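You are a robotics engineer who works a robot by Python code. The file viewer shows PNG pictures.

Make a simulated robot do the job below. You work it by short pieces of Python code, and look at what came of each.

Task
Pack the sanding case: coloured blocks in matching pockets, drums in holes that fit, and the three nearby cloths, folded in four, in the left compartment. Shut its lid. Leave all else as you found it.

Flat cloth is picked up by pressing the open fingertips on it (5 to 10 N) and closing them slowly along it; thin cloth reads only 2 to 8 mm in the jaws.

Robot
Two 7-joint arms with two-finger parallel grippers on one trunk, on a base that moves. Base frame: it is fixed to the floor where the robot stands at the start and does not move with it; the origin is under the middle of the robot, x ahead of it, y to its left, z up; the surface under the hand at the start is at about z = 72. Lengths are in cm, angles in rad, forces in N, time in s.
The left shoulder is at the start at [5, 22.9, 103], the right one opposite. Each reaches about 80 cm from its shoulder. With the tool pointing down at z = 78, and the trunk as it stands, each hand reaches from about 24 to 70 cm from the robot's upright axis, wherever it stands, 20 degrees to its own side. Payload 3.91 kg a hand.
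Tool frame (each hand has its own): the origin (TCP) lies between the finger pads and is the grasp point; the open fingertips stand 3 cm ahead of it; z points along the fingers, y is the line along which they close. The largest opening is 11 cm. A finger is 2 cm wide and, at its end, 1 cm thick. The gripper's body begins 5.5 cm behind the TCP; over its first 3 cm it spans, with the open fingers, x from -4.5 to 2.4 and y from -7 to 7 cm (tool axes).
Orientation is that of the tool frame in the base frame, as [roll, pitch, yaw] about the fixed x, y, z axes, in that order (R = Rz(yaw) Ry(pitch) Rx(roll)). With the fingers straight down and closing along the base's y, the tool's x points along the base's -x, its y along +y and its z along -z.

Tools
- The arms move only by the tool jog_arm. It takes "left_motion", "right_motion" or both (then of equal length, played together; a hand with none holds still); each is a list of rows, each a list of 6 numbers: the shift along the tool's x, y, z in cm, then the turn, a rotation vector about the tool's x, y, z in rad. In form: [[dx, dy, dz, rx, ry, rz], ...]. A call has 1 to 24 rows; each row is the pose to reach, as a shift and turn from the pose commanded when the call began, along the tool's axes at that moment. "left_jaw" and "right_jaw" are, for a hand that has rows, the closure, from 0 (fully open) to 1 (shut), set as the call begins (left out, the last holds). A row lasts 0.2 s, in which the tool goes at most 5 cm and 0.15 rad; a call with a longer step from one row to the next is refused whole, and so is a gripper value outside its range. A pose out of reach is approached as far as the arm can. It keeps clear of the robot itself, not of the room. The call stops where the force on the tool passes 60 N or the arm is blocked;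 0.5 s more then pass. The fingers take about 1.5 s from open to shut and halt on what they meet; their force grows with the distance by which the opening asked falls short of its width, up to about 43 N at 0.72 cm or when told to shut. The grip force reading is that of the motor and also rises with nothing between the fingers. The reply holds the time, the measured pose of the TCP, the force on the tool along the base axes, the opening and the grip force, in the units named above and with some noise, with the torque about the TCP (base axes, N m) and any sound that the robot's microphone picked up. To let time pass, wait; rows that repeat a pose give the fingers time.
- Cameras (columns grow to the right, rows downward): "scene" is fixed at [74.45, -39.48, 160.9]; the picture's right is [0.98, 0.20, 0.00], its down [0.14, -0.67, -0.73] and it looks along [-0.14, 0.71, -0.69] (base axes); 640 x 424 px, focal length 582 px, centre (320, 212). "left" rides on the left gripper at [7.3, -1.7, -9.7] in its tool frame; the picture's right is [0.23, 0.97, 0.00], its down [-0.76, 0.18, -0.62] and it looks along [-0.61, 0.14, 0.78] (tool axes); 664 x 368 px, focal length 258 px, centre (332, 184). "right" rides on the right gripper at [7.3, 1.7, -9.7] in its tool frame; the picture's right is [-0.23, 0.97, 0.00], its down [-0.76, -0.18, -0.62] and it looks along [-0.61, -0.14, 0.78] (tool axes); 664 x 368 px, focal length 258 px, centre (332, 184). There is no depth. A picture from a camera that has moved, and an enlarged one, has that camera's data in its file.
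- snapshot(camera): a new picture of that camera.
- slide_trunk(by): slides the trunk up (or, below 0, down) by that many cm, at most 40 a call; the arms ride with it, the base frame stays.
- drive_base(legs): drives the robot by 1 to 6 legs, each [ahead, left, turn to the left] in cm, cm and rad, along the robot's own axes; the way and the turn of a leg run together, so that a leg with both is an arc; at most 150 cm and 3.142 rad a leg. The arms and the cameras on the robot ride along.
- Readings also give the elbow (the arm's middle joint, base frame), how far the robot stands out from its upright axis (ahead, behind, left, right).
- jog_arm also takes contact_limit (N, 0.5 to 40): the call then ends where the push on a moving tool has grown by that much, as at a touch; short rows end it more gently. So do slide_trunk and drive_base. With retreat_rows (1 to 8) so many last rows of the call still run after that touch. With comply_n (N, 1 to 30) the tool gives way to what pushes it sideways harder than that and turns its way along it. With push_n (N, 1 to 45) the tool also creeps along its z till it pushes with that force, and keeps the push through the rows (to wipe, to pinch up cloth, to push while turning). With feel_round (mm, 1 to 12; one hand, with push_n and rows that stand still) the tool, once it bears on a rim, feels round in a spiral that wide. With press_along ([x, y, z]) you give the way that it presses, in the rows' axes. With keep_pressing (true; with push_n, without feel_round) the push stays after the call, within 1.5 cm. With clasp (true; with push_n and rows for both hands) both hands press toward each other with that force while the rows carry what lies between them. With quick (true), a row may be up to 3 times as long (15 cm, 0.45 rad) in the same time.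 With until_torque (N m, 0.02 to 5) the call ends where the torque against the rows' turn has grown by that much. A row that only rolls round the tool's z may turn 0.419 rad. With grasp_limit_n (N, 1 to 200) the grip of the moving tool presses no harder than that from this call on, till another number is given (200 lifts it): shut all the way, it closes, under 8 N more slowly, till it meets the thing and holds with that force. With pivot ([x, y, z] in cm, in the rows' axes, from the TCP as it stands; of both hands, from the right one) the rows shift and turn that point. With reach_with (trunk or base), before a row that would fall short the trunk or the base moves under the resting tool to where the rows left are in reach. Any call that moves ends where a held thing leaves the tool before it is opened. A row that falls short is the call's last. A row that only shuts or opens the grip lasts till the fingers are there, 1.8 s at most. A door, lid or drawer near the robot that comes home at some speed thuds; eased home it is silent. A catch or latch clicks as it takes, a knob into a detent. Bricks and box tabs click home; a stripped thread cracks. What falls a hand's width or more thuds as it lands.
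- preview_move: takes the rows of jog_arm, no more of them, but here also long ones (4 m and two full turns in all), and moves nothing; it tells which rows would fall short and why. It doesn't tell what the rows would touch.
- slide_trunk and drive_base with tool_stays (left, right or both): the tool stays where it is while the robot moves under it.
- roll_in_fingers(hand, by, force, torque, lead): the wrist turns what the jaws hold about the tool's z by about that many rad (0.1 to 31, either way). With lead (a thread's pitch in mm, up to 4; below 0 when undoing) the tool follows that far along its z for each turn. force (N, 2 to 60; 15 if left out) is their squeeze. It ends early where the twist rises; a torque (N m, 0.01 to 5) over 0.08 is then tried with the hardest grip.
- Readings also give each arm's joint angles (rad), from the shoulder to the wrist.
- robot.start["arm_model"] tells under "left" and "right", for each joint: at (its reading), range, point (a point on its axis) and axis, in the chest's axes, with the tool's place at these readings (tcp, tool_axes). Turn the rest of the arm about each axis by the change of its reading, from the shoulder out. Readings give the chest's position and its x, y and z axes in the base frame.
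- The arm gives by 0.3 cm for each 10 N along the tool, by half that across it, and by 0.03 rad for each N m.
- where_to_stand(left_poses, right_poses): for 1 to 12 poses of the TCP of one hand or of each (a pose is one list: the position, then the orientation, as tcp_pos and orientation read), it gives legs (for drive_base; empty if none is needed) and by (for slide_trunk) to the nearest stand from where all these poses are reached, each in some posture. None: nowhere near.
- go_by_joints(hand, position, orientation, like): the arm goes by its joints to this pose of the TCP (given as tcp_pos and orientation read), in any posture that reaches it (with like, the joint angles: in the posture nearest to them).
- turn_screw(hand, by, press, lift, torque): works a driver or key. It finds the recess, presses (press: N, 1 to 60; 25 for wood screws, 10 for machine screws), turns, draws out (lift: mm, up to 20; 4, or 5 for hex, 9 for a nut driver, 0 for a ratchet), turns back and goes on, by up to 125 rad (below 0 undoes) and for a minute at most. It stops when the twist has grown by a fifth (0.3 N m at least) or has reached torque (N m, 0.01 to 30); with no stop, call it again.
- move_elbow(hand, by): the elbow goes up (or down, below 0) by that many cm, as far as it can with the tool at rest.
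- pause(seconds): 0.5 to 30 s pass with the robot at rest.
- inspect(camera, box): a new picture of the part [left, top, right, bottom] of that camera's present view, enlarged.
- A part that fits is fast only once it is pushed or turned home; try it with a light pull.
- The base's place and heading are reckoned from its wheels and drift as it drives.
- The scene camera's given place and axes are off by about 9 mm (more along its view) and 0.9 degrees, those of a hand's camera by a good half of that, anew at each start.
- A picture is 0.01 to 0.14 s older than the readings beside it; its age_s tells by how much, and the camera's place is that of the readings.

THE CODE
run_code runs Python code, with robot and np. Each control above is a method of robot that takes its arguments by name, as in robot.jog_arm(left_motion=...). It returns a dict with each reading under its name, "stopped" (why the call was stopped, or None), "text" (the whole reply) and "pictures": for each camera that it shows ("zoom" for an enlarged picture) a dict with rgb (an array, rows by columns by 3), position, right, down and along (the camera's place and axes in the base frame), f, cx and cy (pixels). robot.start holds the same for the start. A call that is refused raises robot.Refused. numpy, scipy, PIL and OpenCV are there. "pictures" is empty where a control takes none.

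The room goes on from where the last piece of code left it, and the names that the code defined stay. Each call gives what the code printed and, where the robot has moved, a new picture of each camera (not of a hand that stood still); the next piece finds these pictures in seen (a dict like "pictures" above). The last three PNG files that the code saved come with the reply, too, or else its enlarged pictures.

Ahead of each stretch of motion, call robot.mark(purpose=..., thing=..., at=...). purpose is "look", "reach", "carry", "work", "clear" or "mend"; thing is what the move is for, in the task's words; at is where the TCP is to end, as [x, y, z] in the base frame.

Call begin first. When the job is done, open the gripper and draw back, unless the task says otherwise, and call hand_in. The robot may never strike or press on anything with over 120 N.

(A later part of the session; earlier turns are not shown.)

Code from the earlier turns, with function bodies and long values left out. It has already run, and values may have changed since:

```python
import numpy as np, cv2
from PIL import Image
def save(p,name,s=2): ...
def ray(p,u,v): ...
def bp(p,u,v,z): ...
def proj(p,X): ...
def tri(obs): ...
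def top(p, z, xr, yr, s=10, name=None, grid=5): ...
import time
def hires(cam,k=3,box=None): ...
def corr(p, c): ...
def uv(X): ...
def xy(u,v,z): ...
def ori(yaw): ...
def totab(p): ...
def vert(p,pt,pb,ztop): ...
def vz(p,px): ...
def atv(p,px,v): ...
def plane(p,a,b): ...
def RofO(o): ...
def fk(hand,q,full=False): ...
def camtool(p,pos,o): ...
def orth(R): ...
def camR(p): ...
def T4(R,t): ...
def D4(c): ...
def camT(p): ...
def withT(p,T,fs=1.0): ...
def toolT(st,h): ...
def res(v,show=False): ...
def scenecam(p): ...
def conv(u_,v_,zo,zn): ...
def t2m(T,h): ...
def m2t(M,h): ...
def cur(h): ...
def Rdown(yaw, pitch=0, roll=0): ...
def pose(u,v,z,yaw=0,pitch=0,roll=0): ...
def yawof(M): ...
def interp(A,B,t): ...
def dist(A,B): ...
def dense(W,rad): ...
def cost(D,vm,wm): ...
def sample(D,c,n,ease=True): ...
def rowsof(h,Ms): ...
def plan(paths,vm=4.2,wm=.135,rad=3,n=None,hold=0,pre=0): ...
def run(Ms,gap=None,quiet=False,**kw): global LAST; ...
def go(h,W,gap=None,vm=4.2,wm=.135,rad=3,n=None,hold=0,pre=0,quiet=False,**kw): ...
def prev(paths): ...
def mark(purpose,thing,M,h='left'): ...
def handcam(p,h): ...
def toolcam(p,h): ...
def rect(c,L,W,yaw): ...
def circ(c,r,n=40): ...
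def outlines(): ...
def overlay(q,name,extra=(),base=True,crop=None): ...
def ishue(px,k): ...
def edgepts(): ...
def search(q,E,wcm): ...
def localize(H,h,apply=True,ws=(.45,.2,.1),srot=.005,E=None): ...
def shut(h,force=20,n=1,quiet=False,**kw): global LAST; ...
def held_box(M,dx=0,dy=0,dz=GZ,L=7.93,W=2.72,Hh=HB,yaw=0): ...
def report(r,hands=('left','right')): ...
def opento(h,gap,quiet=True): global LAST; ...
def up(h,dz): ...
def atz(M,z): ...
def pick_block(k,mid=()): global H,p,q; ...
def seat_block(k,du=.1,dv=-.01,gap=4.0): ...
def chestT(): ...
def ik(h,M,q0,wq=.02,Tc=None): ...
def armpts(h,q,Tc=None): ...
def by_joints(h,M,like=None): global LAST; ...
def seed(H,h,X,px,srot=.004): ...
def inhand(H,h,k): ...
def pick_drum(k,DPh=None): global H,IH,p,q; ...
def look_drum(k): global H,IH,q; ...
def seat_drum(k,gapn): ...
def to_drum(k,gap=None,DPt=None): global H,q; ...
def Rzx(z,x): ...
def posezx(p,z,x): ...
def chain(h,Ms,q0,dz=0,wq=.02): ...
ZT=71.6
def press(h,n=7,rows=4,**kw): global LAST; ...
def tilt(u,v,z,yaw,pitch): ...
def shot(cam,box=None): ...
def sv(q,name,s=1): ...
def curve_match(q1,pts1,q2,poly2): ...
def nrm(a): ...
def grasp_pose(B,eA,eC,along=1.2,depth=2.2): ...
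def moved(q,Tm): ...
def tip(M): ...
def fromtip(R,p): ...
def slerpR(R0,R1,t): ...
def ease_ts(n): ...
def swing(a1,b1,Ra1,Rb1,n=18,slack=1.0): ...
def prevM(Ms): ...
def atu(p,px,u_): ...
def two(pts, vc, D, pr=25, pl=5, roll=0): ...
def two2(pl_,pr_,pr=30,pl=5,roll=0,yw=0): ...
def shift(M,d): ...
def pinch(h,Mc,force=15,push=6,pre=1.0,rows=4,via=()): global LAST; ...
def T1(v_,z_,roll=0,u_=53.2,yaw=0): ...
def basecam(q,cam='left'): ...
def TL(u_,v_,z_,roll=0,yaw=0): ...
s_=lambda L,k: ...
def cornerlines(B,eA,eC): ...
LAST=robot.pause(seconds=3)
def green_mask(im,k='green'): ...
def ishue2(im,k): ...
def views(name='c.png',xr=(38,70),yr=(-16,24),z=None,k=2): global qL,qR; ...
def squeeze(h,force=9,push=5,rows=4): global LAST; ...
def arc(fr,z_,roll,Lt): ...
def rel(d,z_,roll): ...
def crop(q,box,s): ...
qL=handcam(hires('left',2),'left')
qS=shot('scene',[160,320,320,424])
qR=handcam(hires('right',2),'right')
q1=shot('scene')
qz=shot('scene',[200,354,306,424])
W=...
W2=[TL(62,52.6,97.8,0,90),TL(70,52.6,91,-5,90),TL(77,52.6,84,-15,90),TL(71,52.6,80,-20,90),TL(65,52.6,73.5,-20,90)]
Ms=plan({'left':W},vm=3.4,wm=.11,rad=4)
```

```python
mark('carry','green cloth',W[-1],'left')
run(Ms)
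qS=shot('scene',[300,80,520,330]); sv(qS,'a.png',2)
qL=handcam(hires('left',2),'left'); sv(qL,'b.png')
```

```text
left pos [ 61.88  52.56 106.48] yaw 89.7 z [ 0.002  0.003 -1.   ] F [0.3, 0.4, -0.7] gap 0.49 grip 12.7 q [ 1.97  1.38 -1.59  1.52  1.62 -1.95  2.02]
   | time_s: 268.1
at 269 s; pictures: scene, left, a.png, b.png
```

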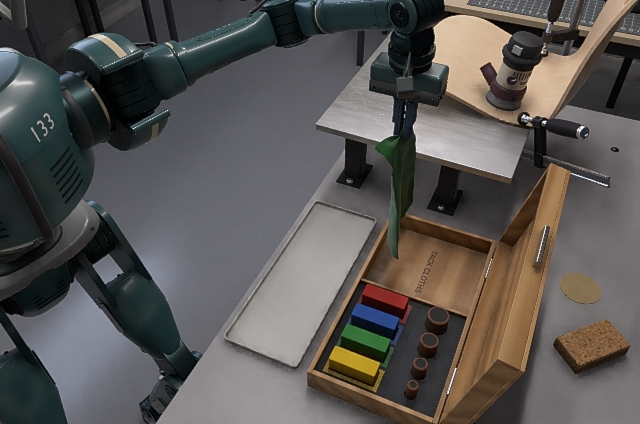

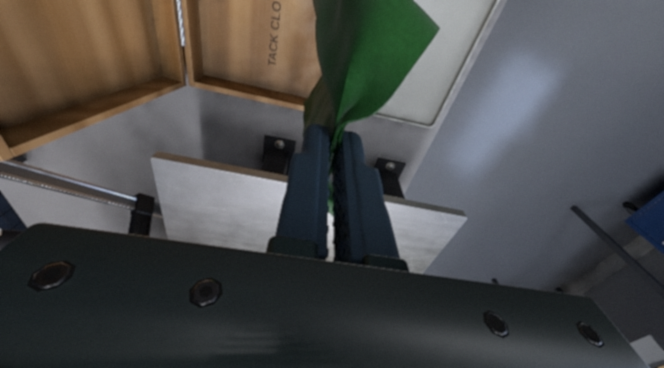

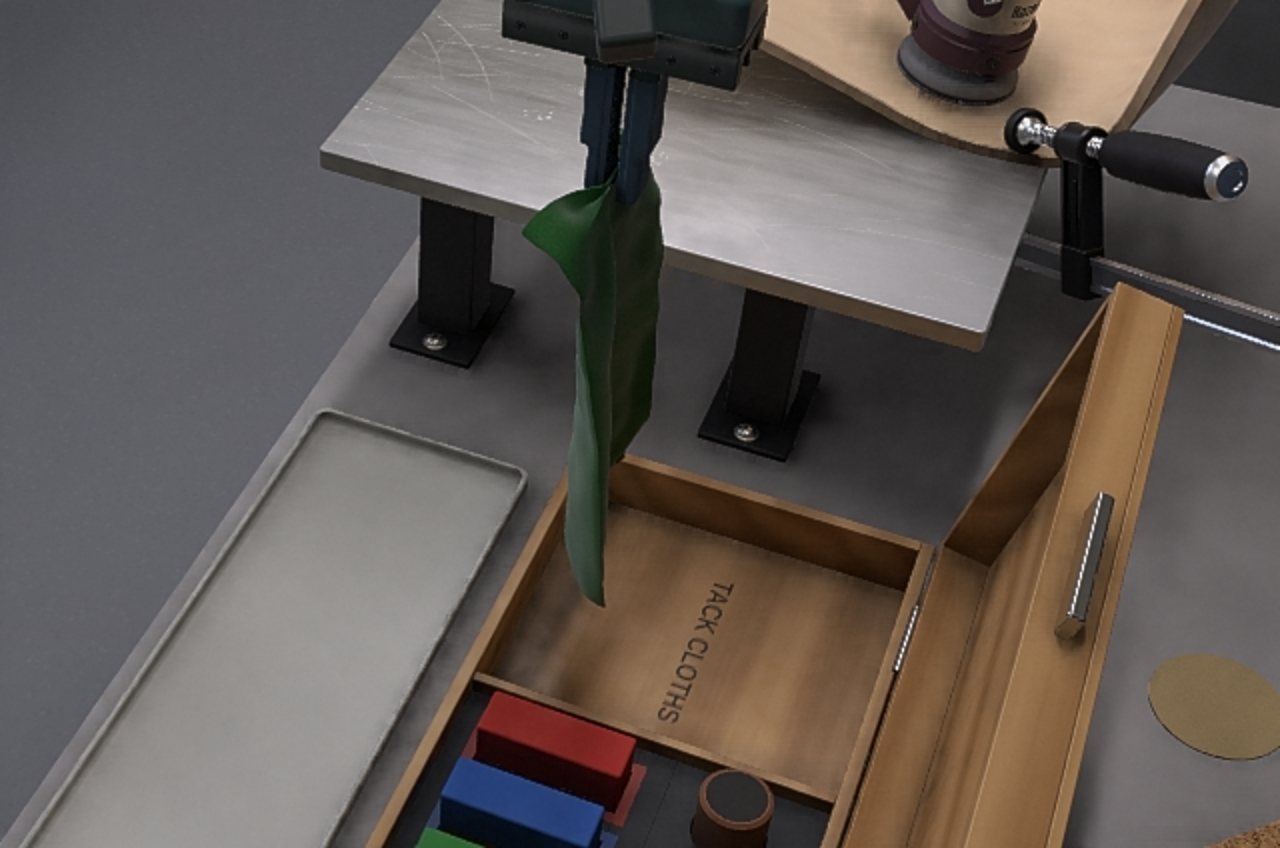

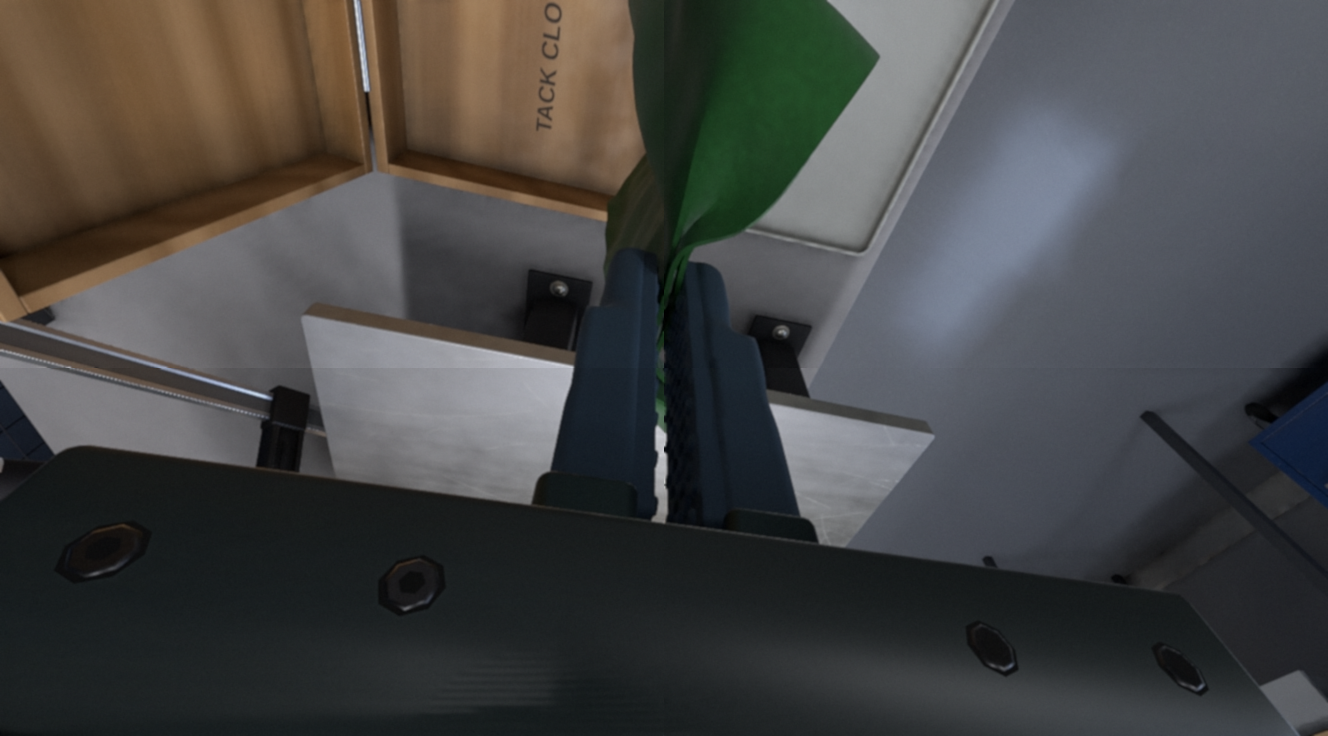

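```python
def atv_(q,x,y,vv):
    a=bp(q,x,y,70.);b=bp(q,x,y,100.);t=(vv-a[1])/(b[1]-a[1]);return a+t*(b-a)
for vv in (45,46,47): print(np.round(atv_(qS,604/2,605/2,vv),2))
for vv in (58,59.3): print(np.round(atv_(qS,650/2,420/2,vv),2),np.round(atv_(qS,622/2,457/2,vv),2))
ims=[]
for i in range(3):
    q_=shot('scene',[340,120,460,270]); ims.append(q_['rgb'][:,200:440]); time.sleep(.25)
Image.fromarray(np.hstack(ims)).resize((1440,848)).save('a.png')
qR=handcam(hires('right',2),'right')
```

```text
[65.65 45.   82.17]
[65.43 46.   81.02]
[65.2  47.   79.88]
[63.84 58.   83.85] [62.52 58.   80.35]
[63.56 59.3  82.62] [62.22 59.3  79.07]
at 269 s; pictures: a.png
```

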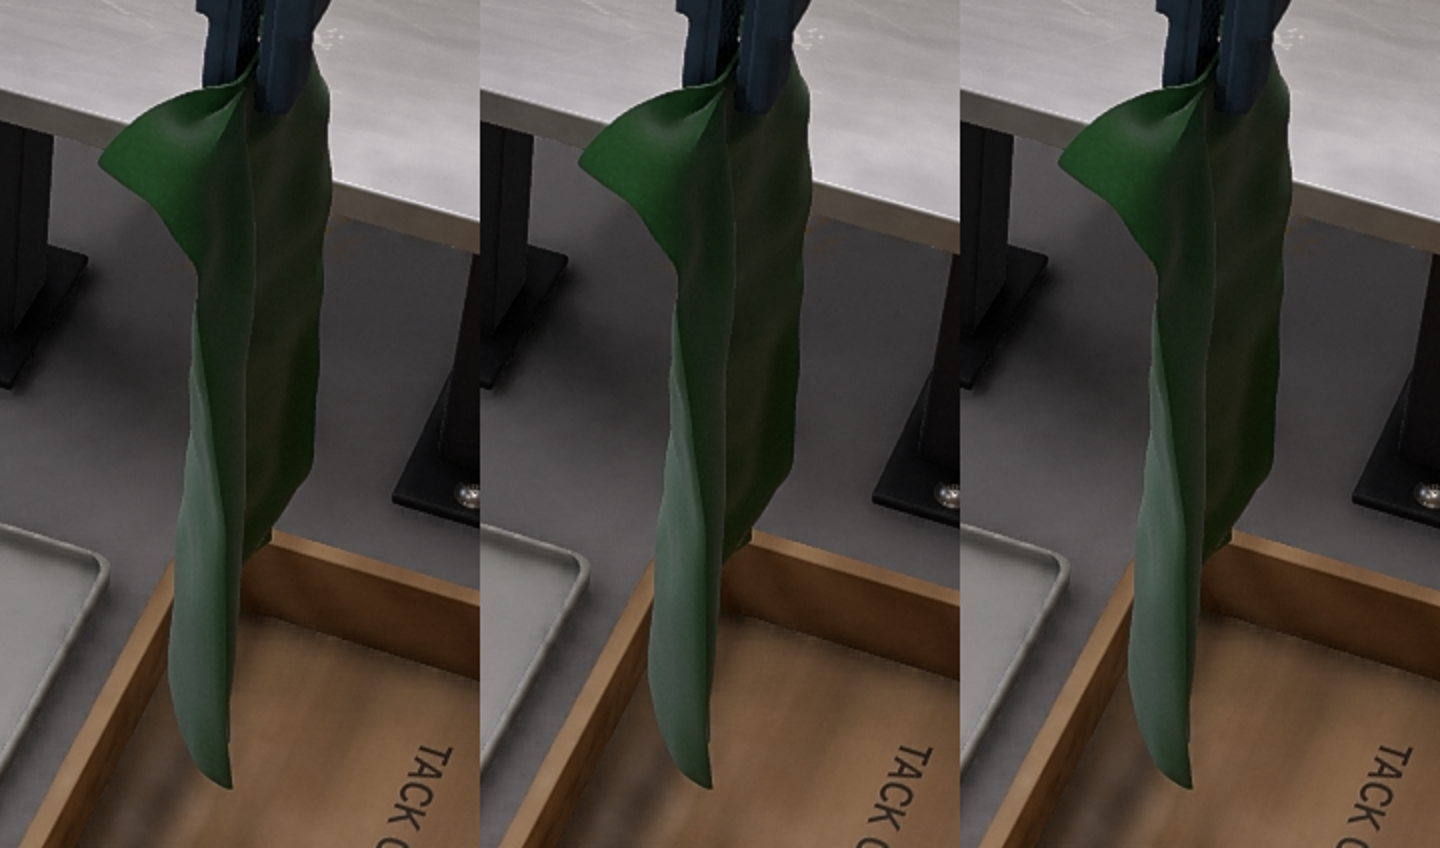

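```python
ims=[]
for i in range(3):
    LAST=robot.pause(seconds=0.5)
    q_=shot('scene',[340,120,460,270]); ims.append(q_['rgb'][:,200:440])
Image.fromarray(np.hstack(ims)).resize((1440,848)).save('a.png')
qS=q_
qL=shot('left',[230,0,460,140]); sv(qL,'b.png',2)
```

```text
at 271 s; pictures: scene, a.png, b.png
```

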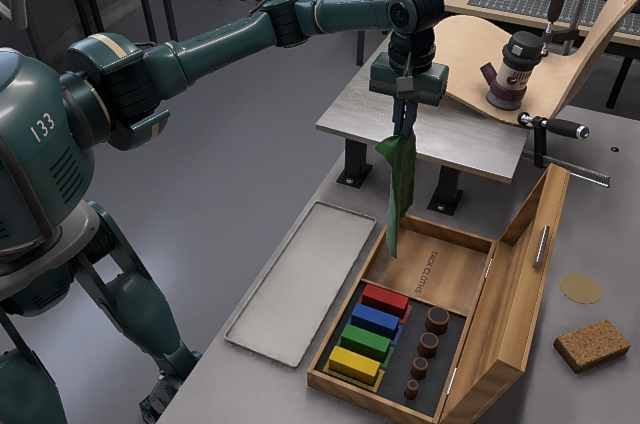

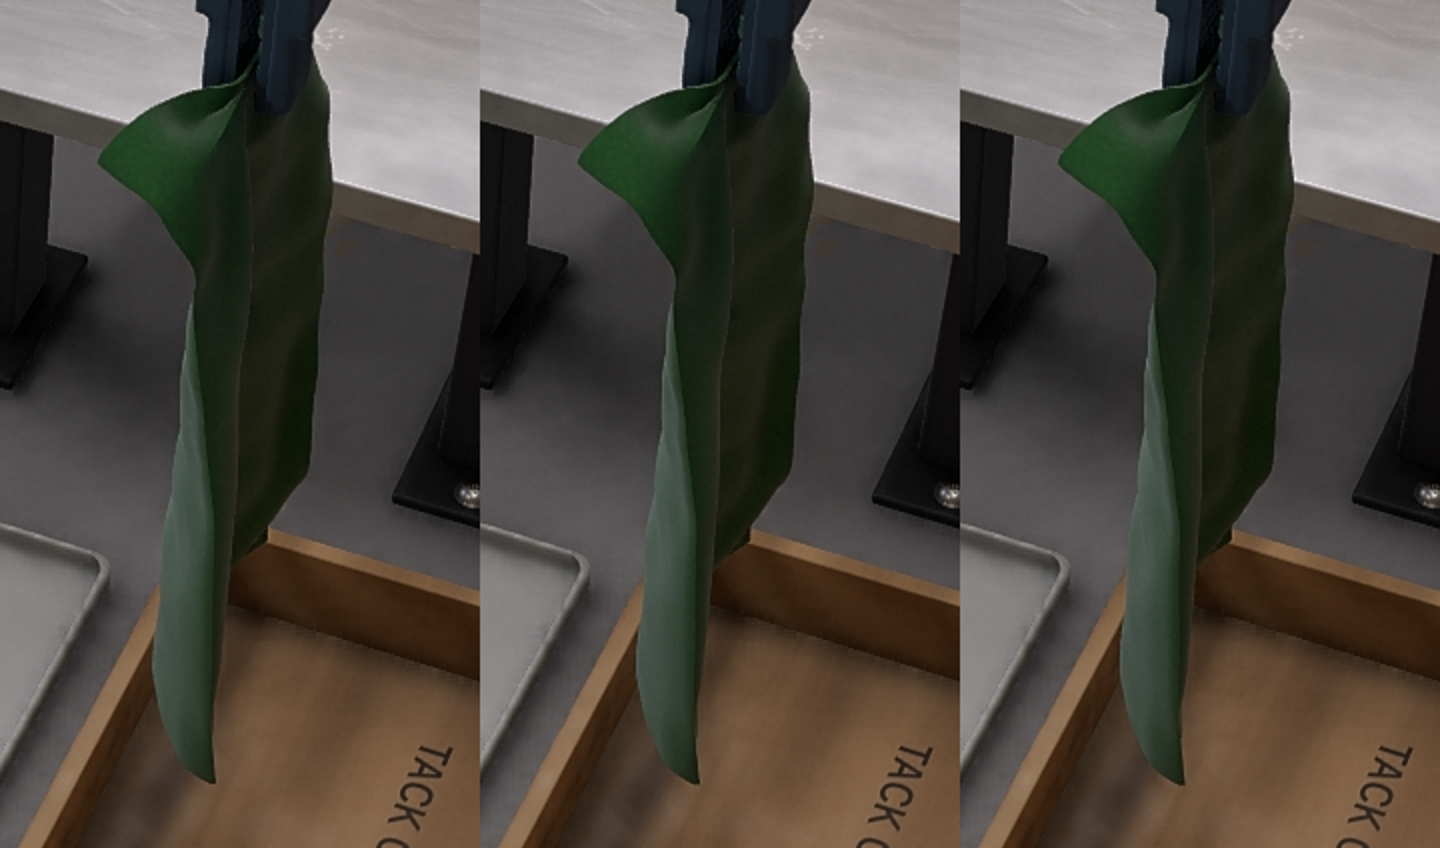

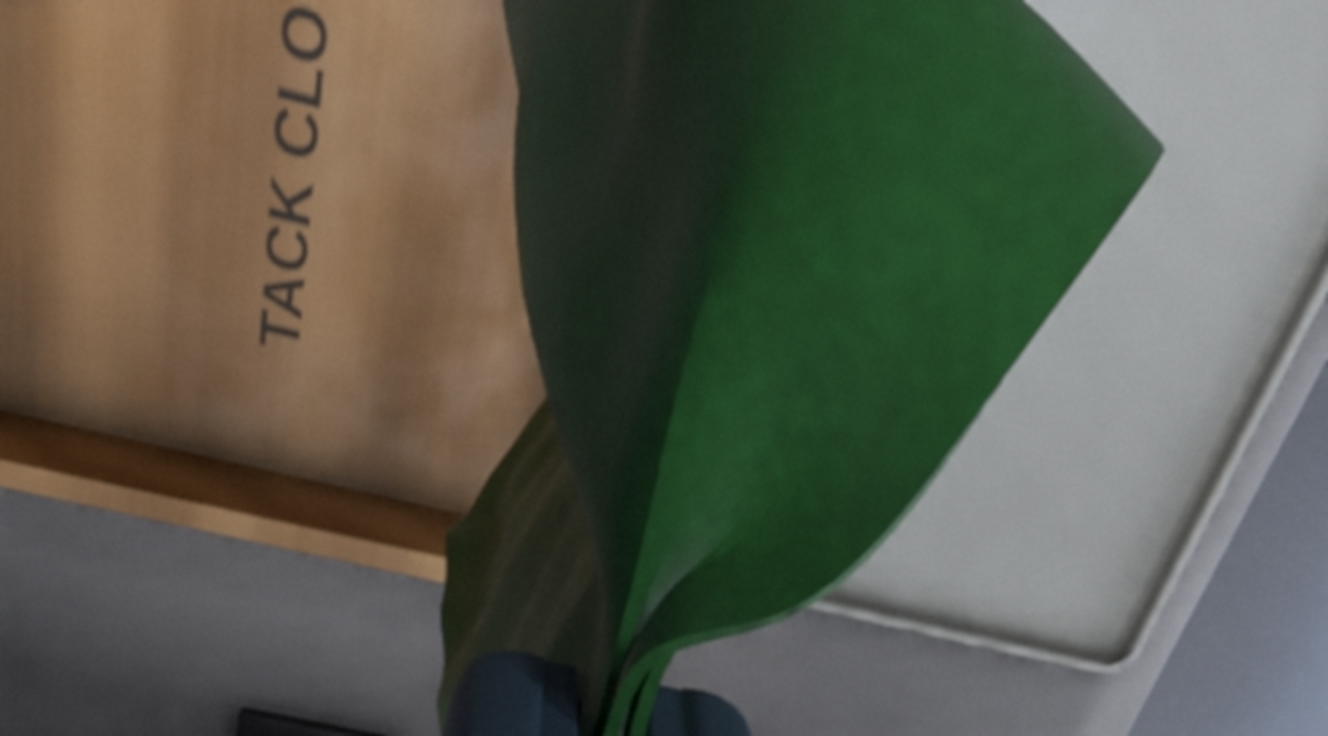

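```python
W=[TL(61.3,52.6,97.6,0,86),TL(63.6,52.6,95.8,0,86),TL(68,52.6,92.8,-2,88),TL(72.8,52.6,88,-6,90),TL(75.8,52.6,84.5,-10,90)]
mark('carry','green cloth',W[-1],'left')
go('left',W,vm=1.9,wm=.08,rad=1.5)
qS=shot('scene',[340,170,520,320]); sv(qS,'a.png',2)
qL=handcam(hires('left',2),'left'); sv(qL,'b.png')
top(qS,72.6,(56,84),(39,66),24,'c.png',2)
```

```text
left pos [75.26 52.58 87.39] yaw 90.2 z [ 0.171 -0.001 -0.985] F [0.1, 0.3, -0.6] gap 0.49 grip 12.7 q [ 1.58  1.11 -1.78  1.06  1.63 -1.24  1.82]
   | time_s: 274.1
at 274 s; pictures: scene, left, a.png, b.png, c.png
```

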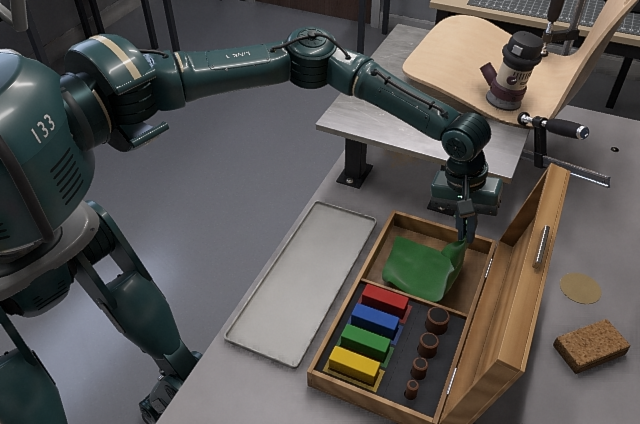

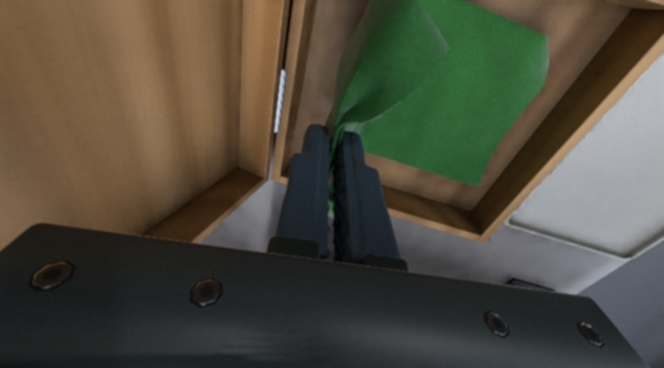

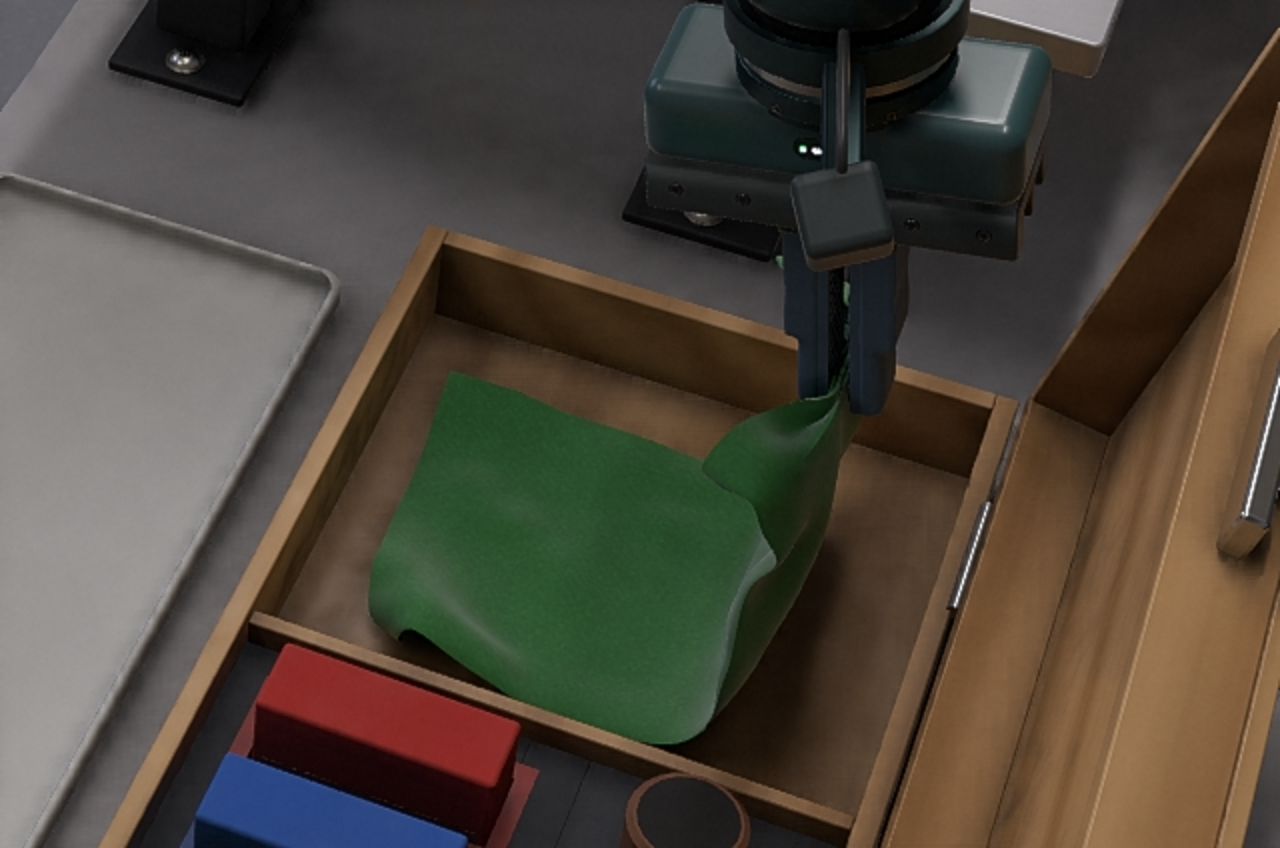

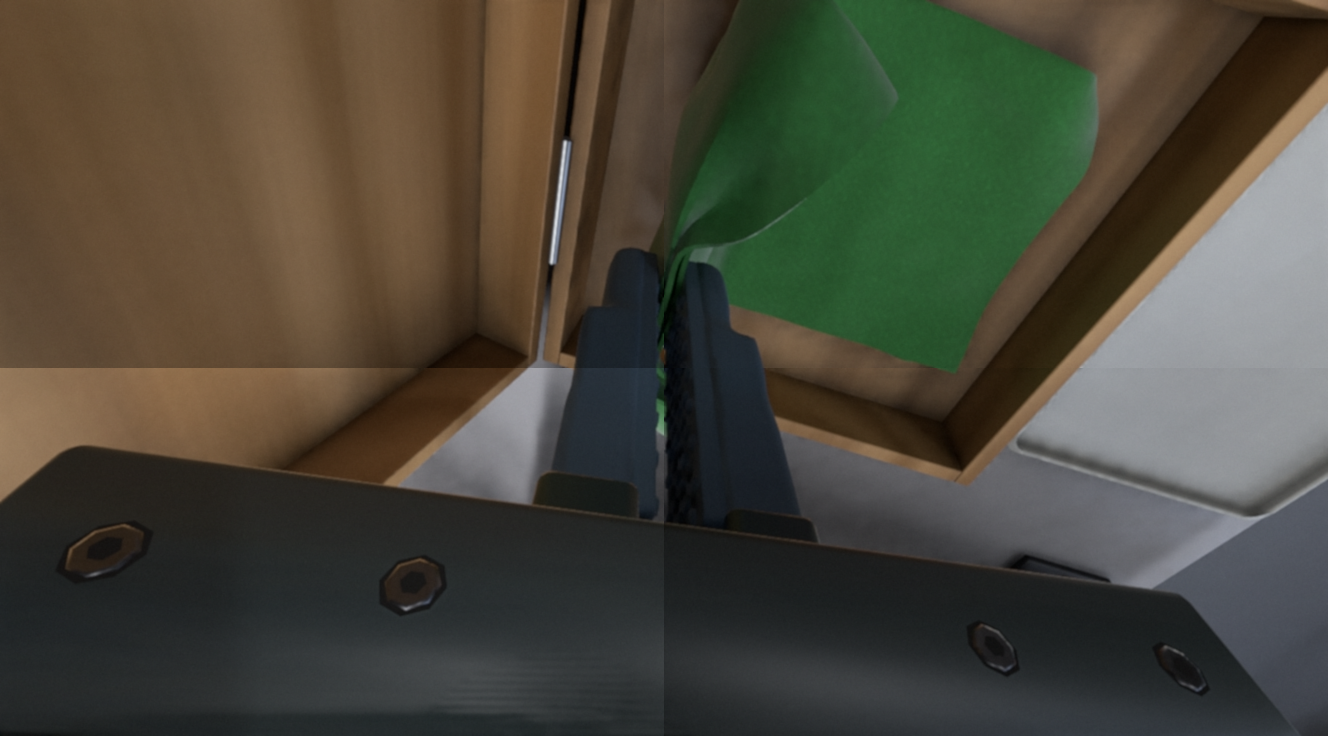

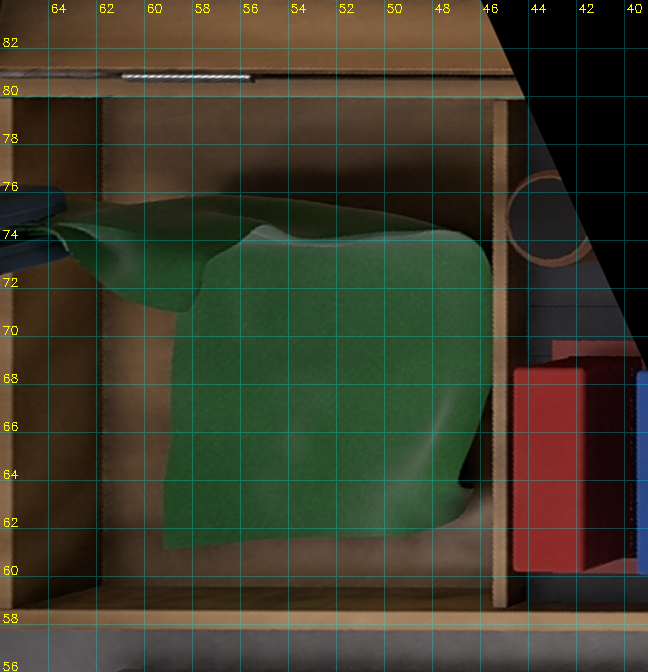

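```python
W=[TL(77.3,52.8,89.6,-12,90),TL(78.2,52.8,85.2,-15,90)]
mark('mend','green cloth',W[-1],'left')
go('left',W,vm=1.6,wm=.08,rad=1.0)
qS=shot('scene',[340,170,520,320]); sv(qS,'a.png',2)
top(qS,72.6,(56,84),(39,66),24,'c.png',2)
```

```text
left pos [77.47 52.78 88.15] yaw 90.0 z [ 0.259  0.004 -0.966] F [0.6, 0.6, -0.3] gap 0.49 grip 12.3 q [ 1.56  1.1  -1.73  1.02  1.59 -1.18  1.81]
   | time_s: 276.0
at 276 s; pictures: scene, left, a.png, c.png
```

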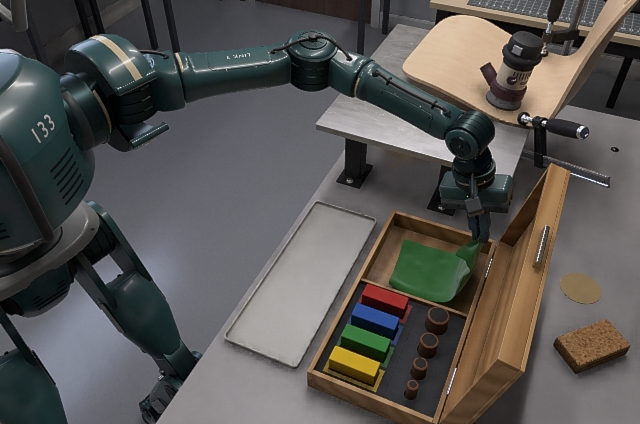

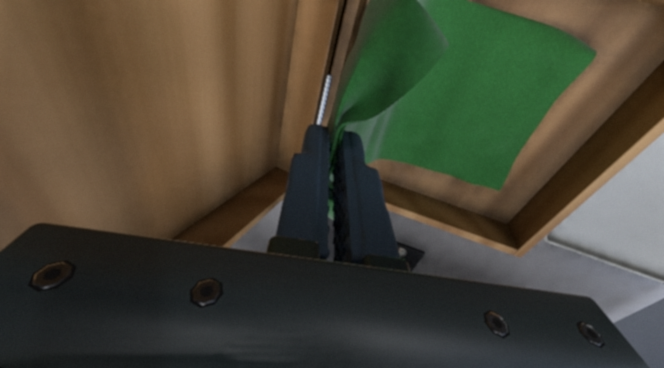

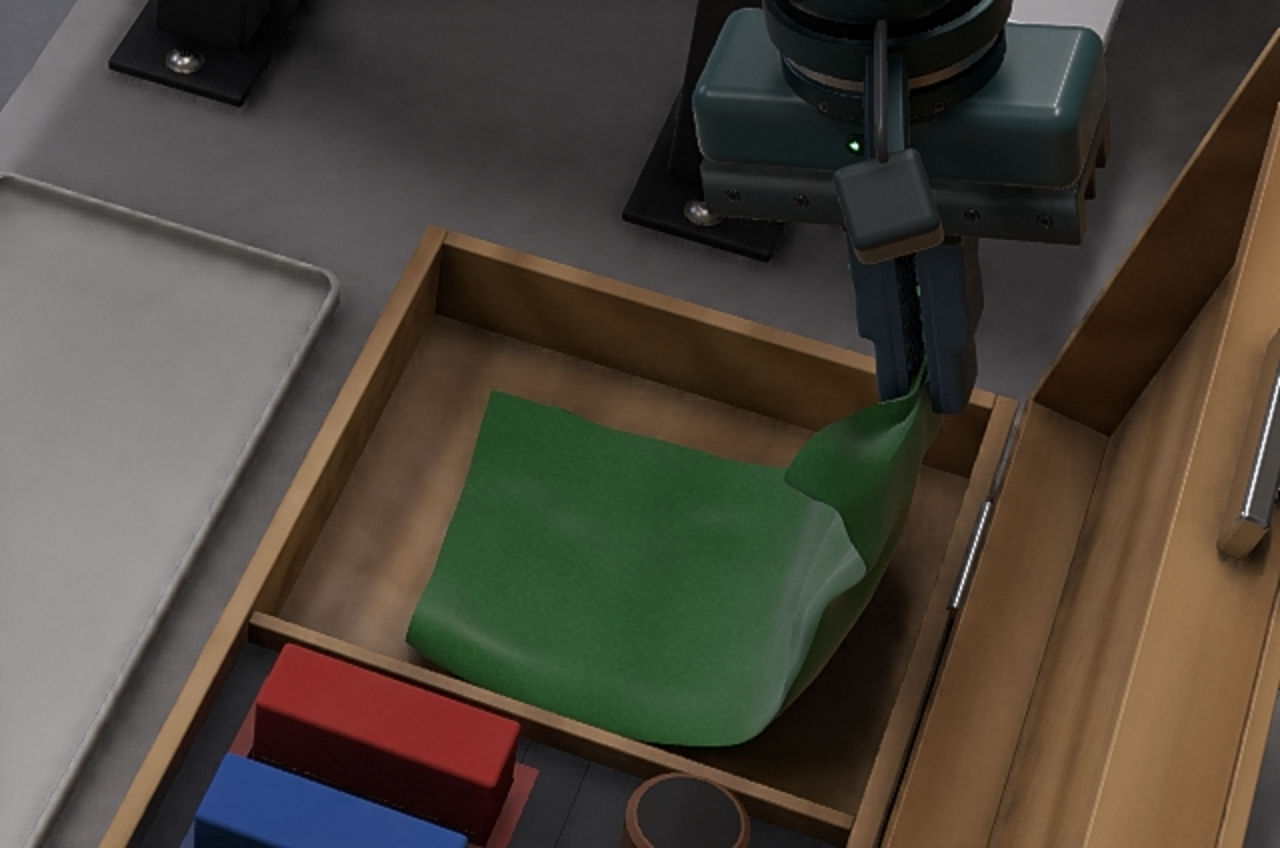

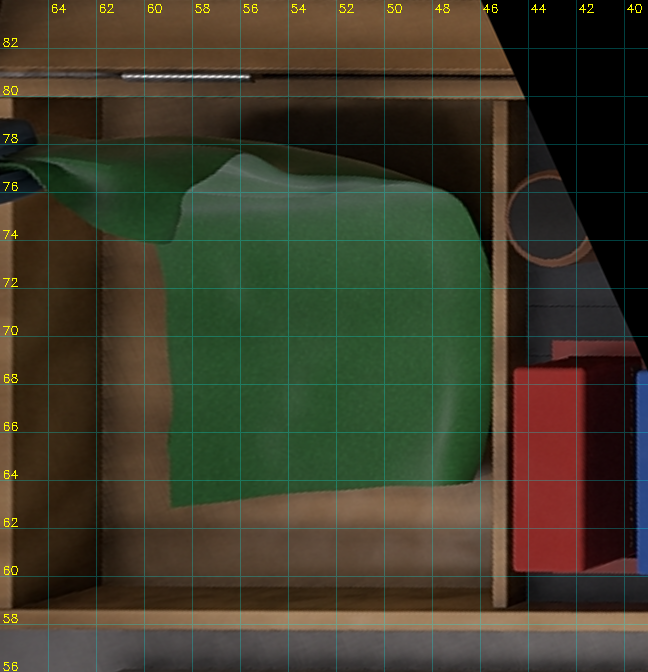

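```python
W=[TL(74.8,52.7,83.6,-17,90),TL(70.8,52.6,80.8,-20,91),TL(67.7,52.6,77,-20,92),TL(66.3,52.6,73.8,-20,92)]
mark('work','green cloth',W[-1],'left')
go('left',W,vm=2.2,wm=.08,rad=2.0)
qS=shot('scene',[340,170,520,320]); sv(qS,'a.png',2)
qL=handcam(hires('left',2),'left'); sv(qL,'b.png')
```

```text
left pos [65.23 52.54 76.65] yaw 91.9 z [ 0.339  0.005 -0.941] F [0.2, 0.5, -0.2] gap 0.47 grip 12.1 q [ 1.37  1.42 -1.88  1.61  1.26 -0.78  2.28]
   | time_s: 278.4
at 278 s; pictures: scene, left, a.png, b.png
```

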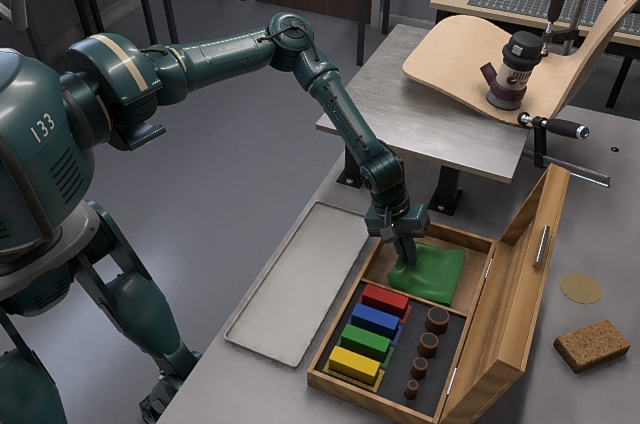

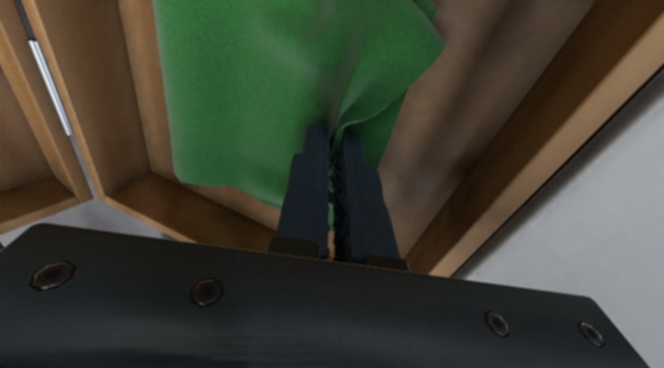

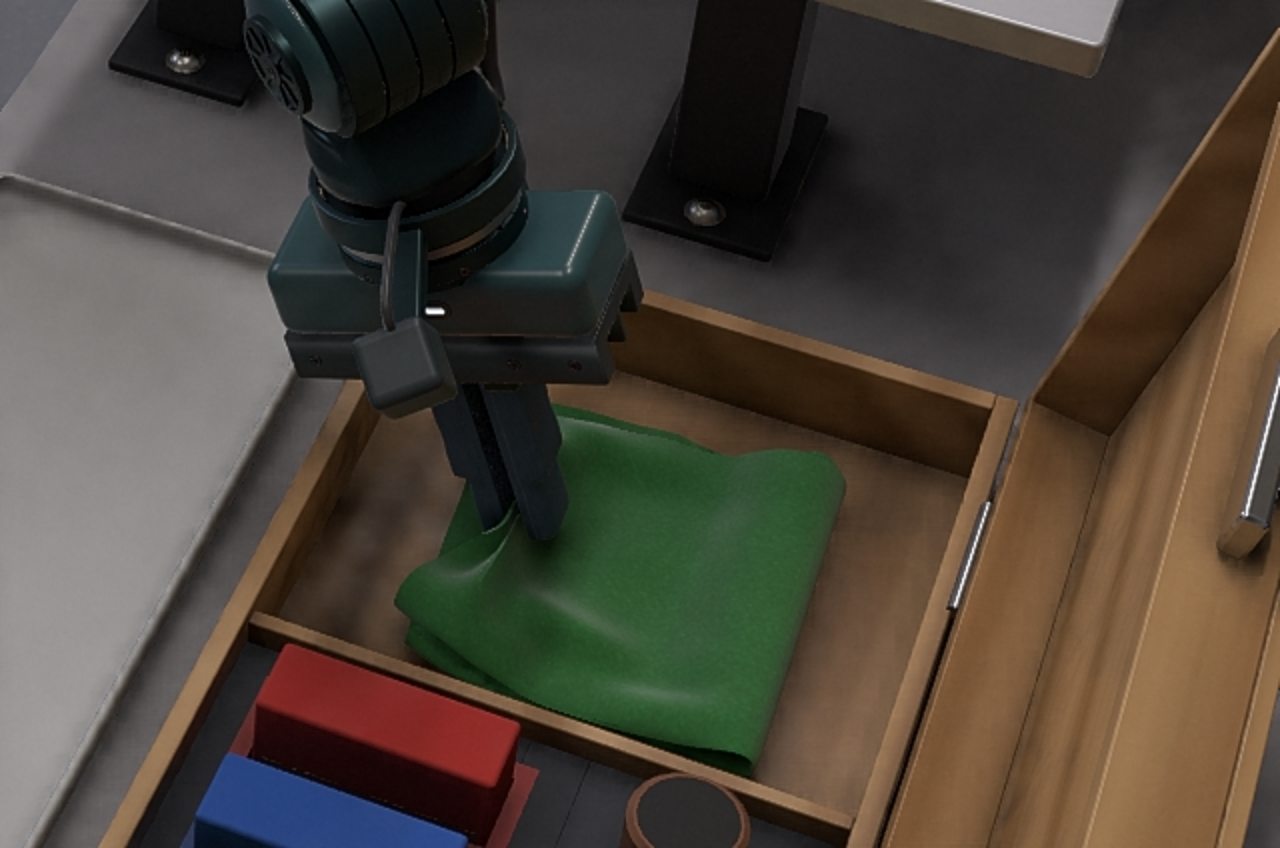

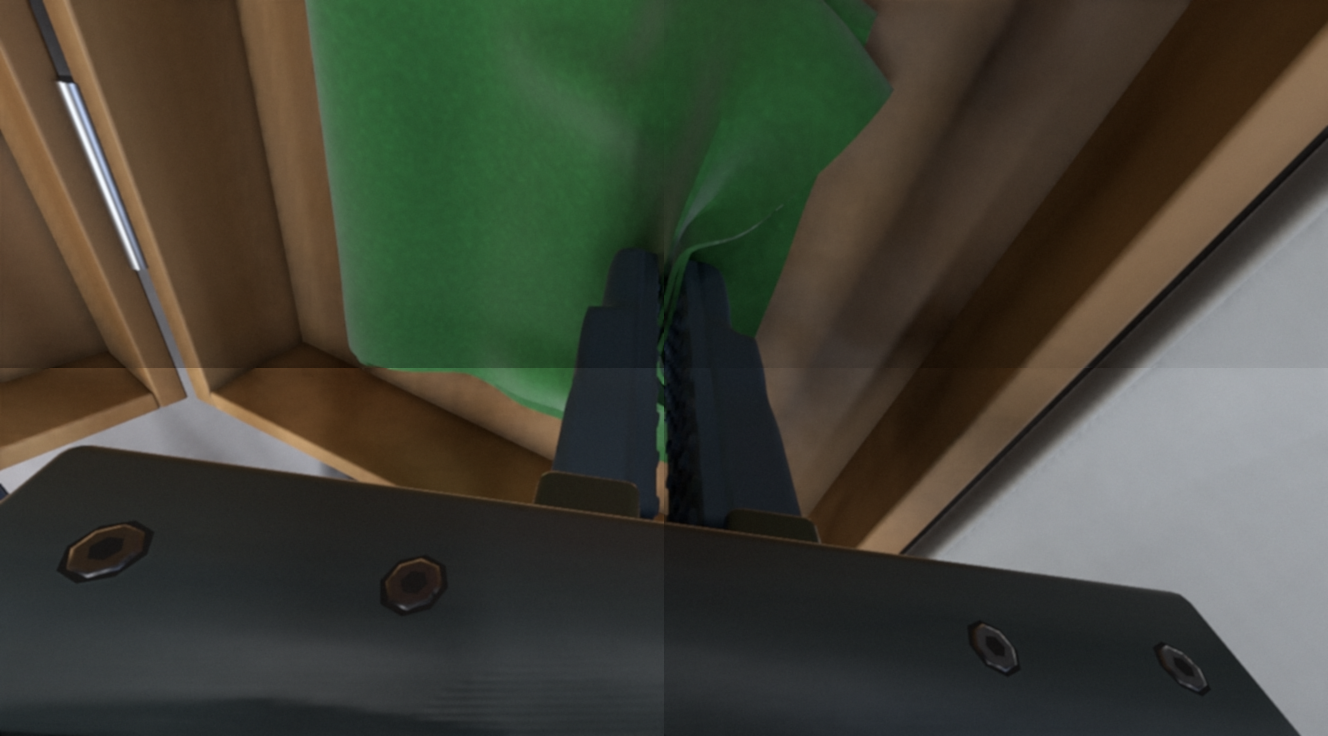

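```python
Mend=TL(62,50,88,-10,75)
mark('clear','green cloth',Mend,'left')
run({'left':[TL(66.2,52.6,73.9,-19,92),TL(66.0,52.6,74.0,-17,92),TL(65.6,52.6,74.1,-15,92),TL(65.2,52.6,74.3,-14,92),TL(64.8,52.6,75,-13,92),TL(64.4,52.6,76.5,-12,92),TL(64.1,52.6,78.8,-11,91),TL(63.8,52.4,81.5,-10,89),TL(63.4,52,84,-10,86),TL(63,51.5,85.5,-10,84)]},gap={'left':3.6})
qS=shot('scene',[340,170,520,320]); sv(qS,'a.png',2)
qL=handcam(hires('left',2),'left'); sv(qL,'b.png')
top(qL,73.2,(56,84),(39,66),24,'c.png',2)
```

```text
left pos [62.47 51.55 88.41] yaw 84.2 z [ 0.174 -0.012 -0.985] F [0.2, 0.6, -0.6] gap 3.59 grip 0.0 q [ 1.54  1.52 -1.67  1.75  1.46 -1.29  2.02]
   | time_s: 280.9
at 281 s; pictures: scene, left, a.png, b.png, c.png
```

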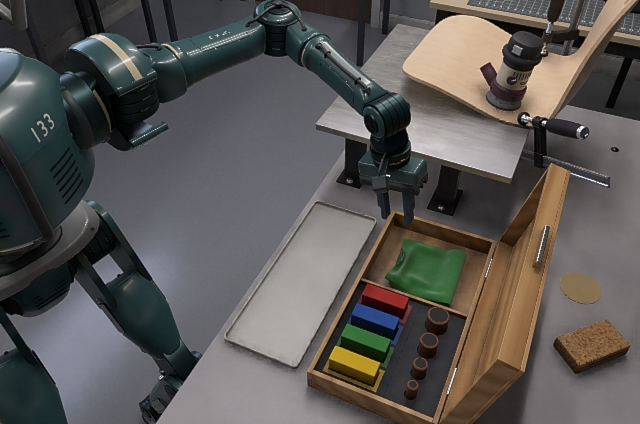

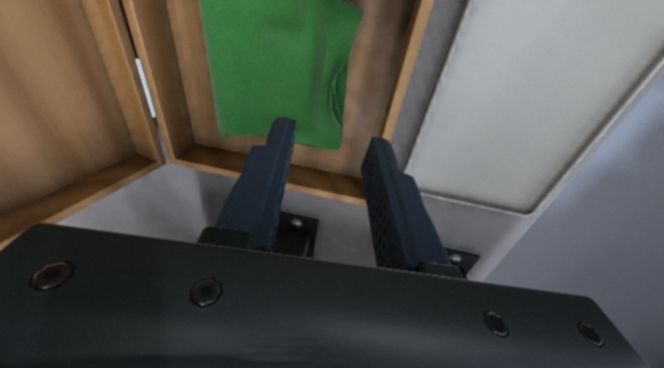

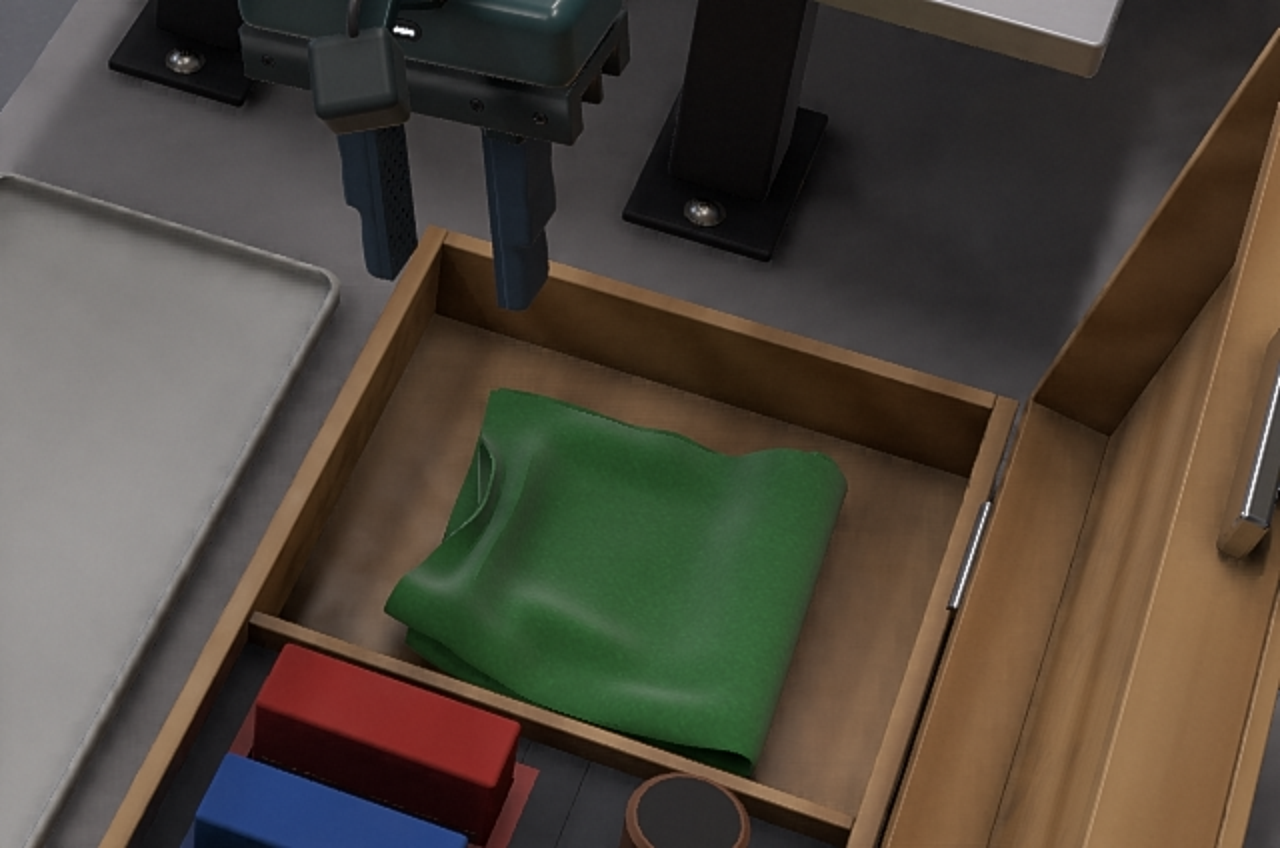

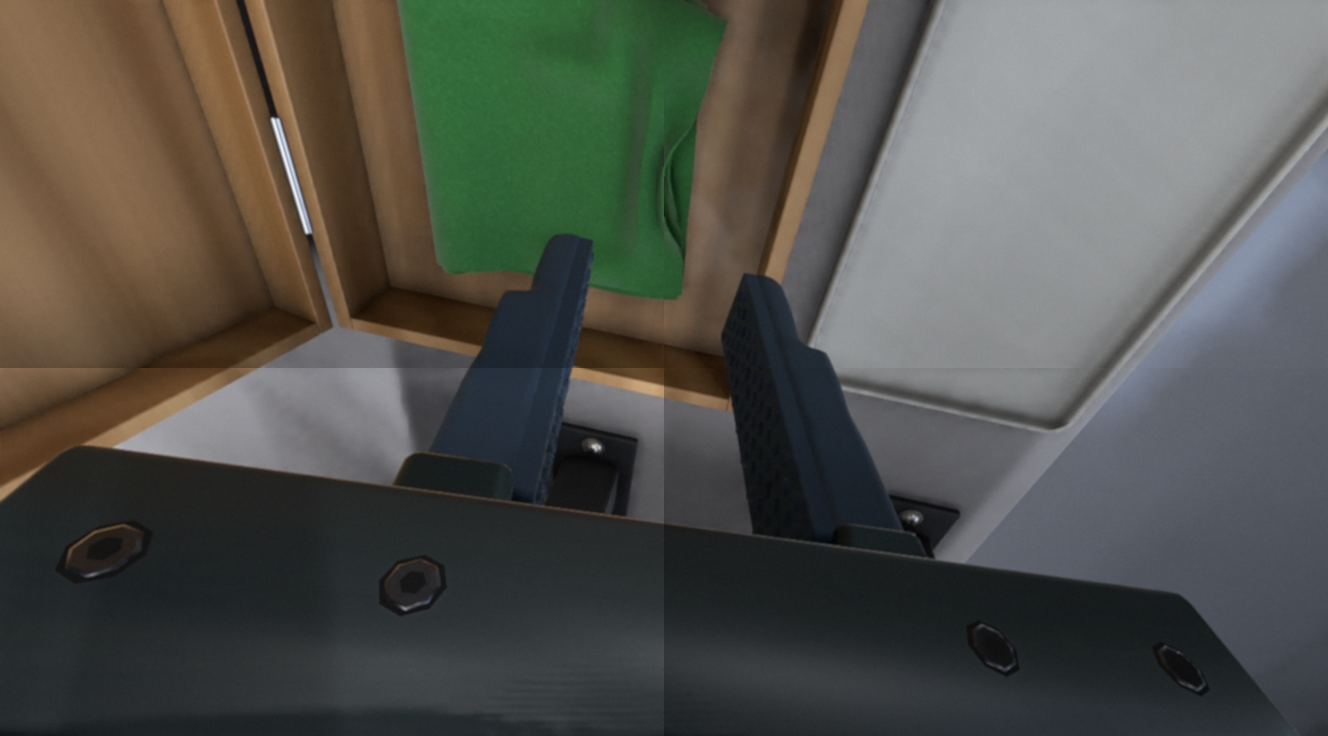

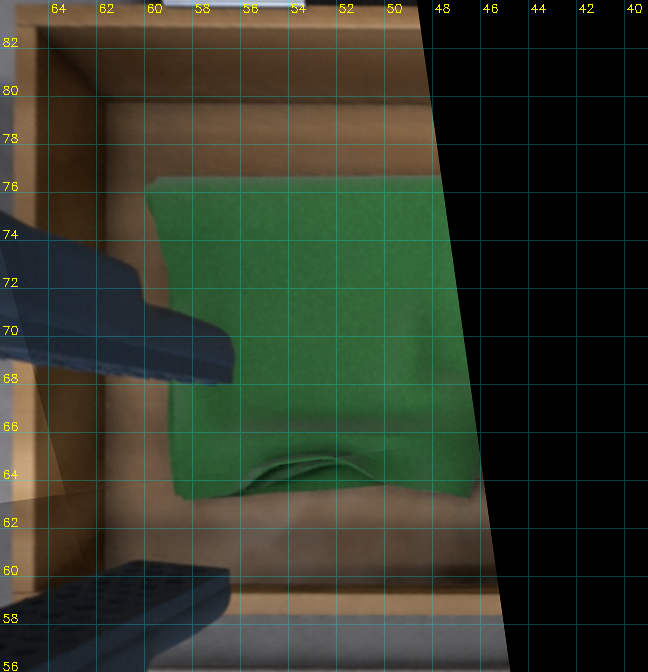

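```python
qR=handcam(hires('right',3),'right'); qY2=qR
top(qR,ZT+.15,(20,40),(-40,-20),40,'c.png',1)
sv(shot('right',[240,0,480,150]),'b.png',2)
print(np.round(tip(cur('right')),2))
```

```text
[ 26.93 -27.98  80.08]
at 281 s; pictures: c.png, b.png
```

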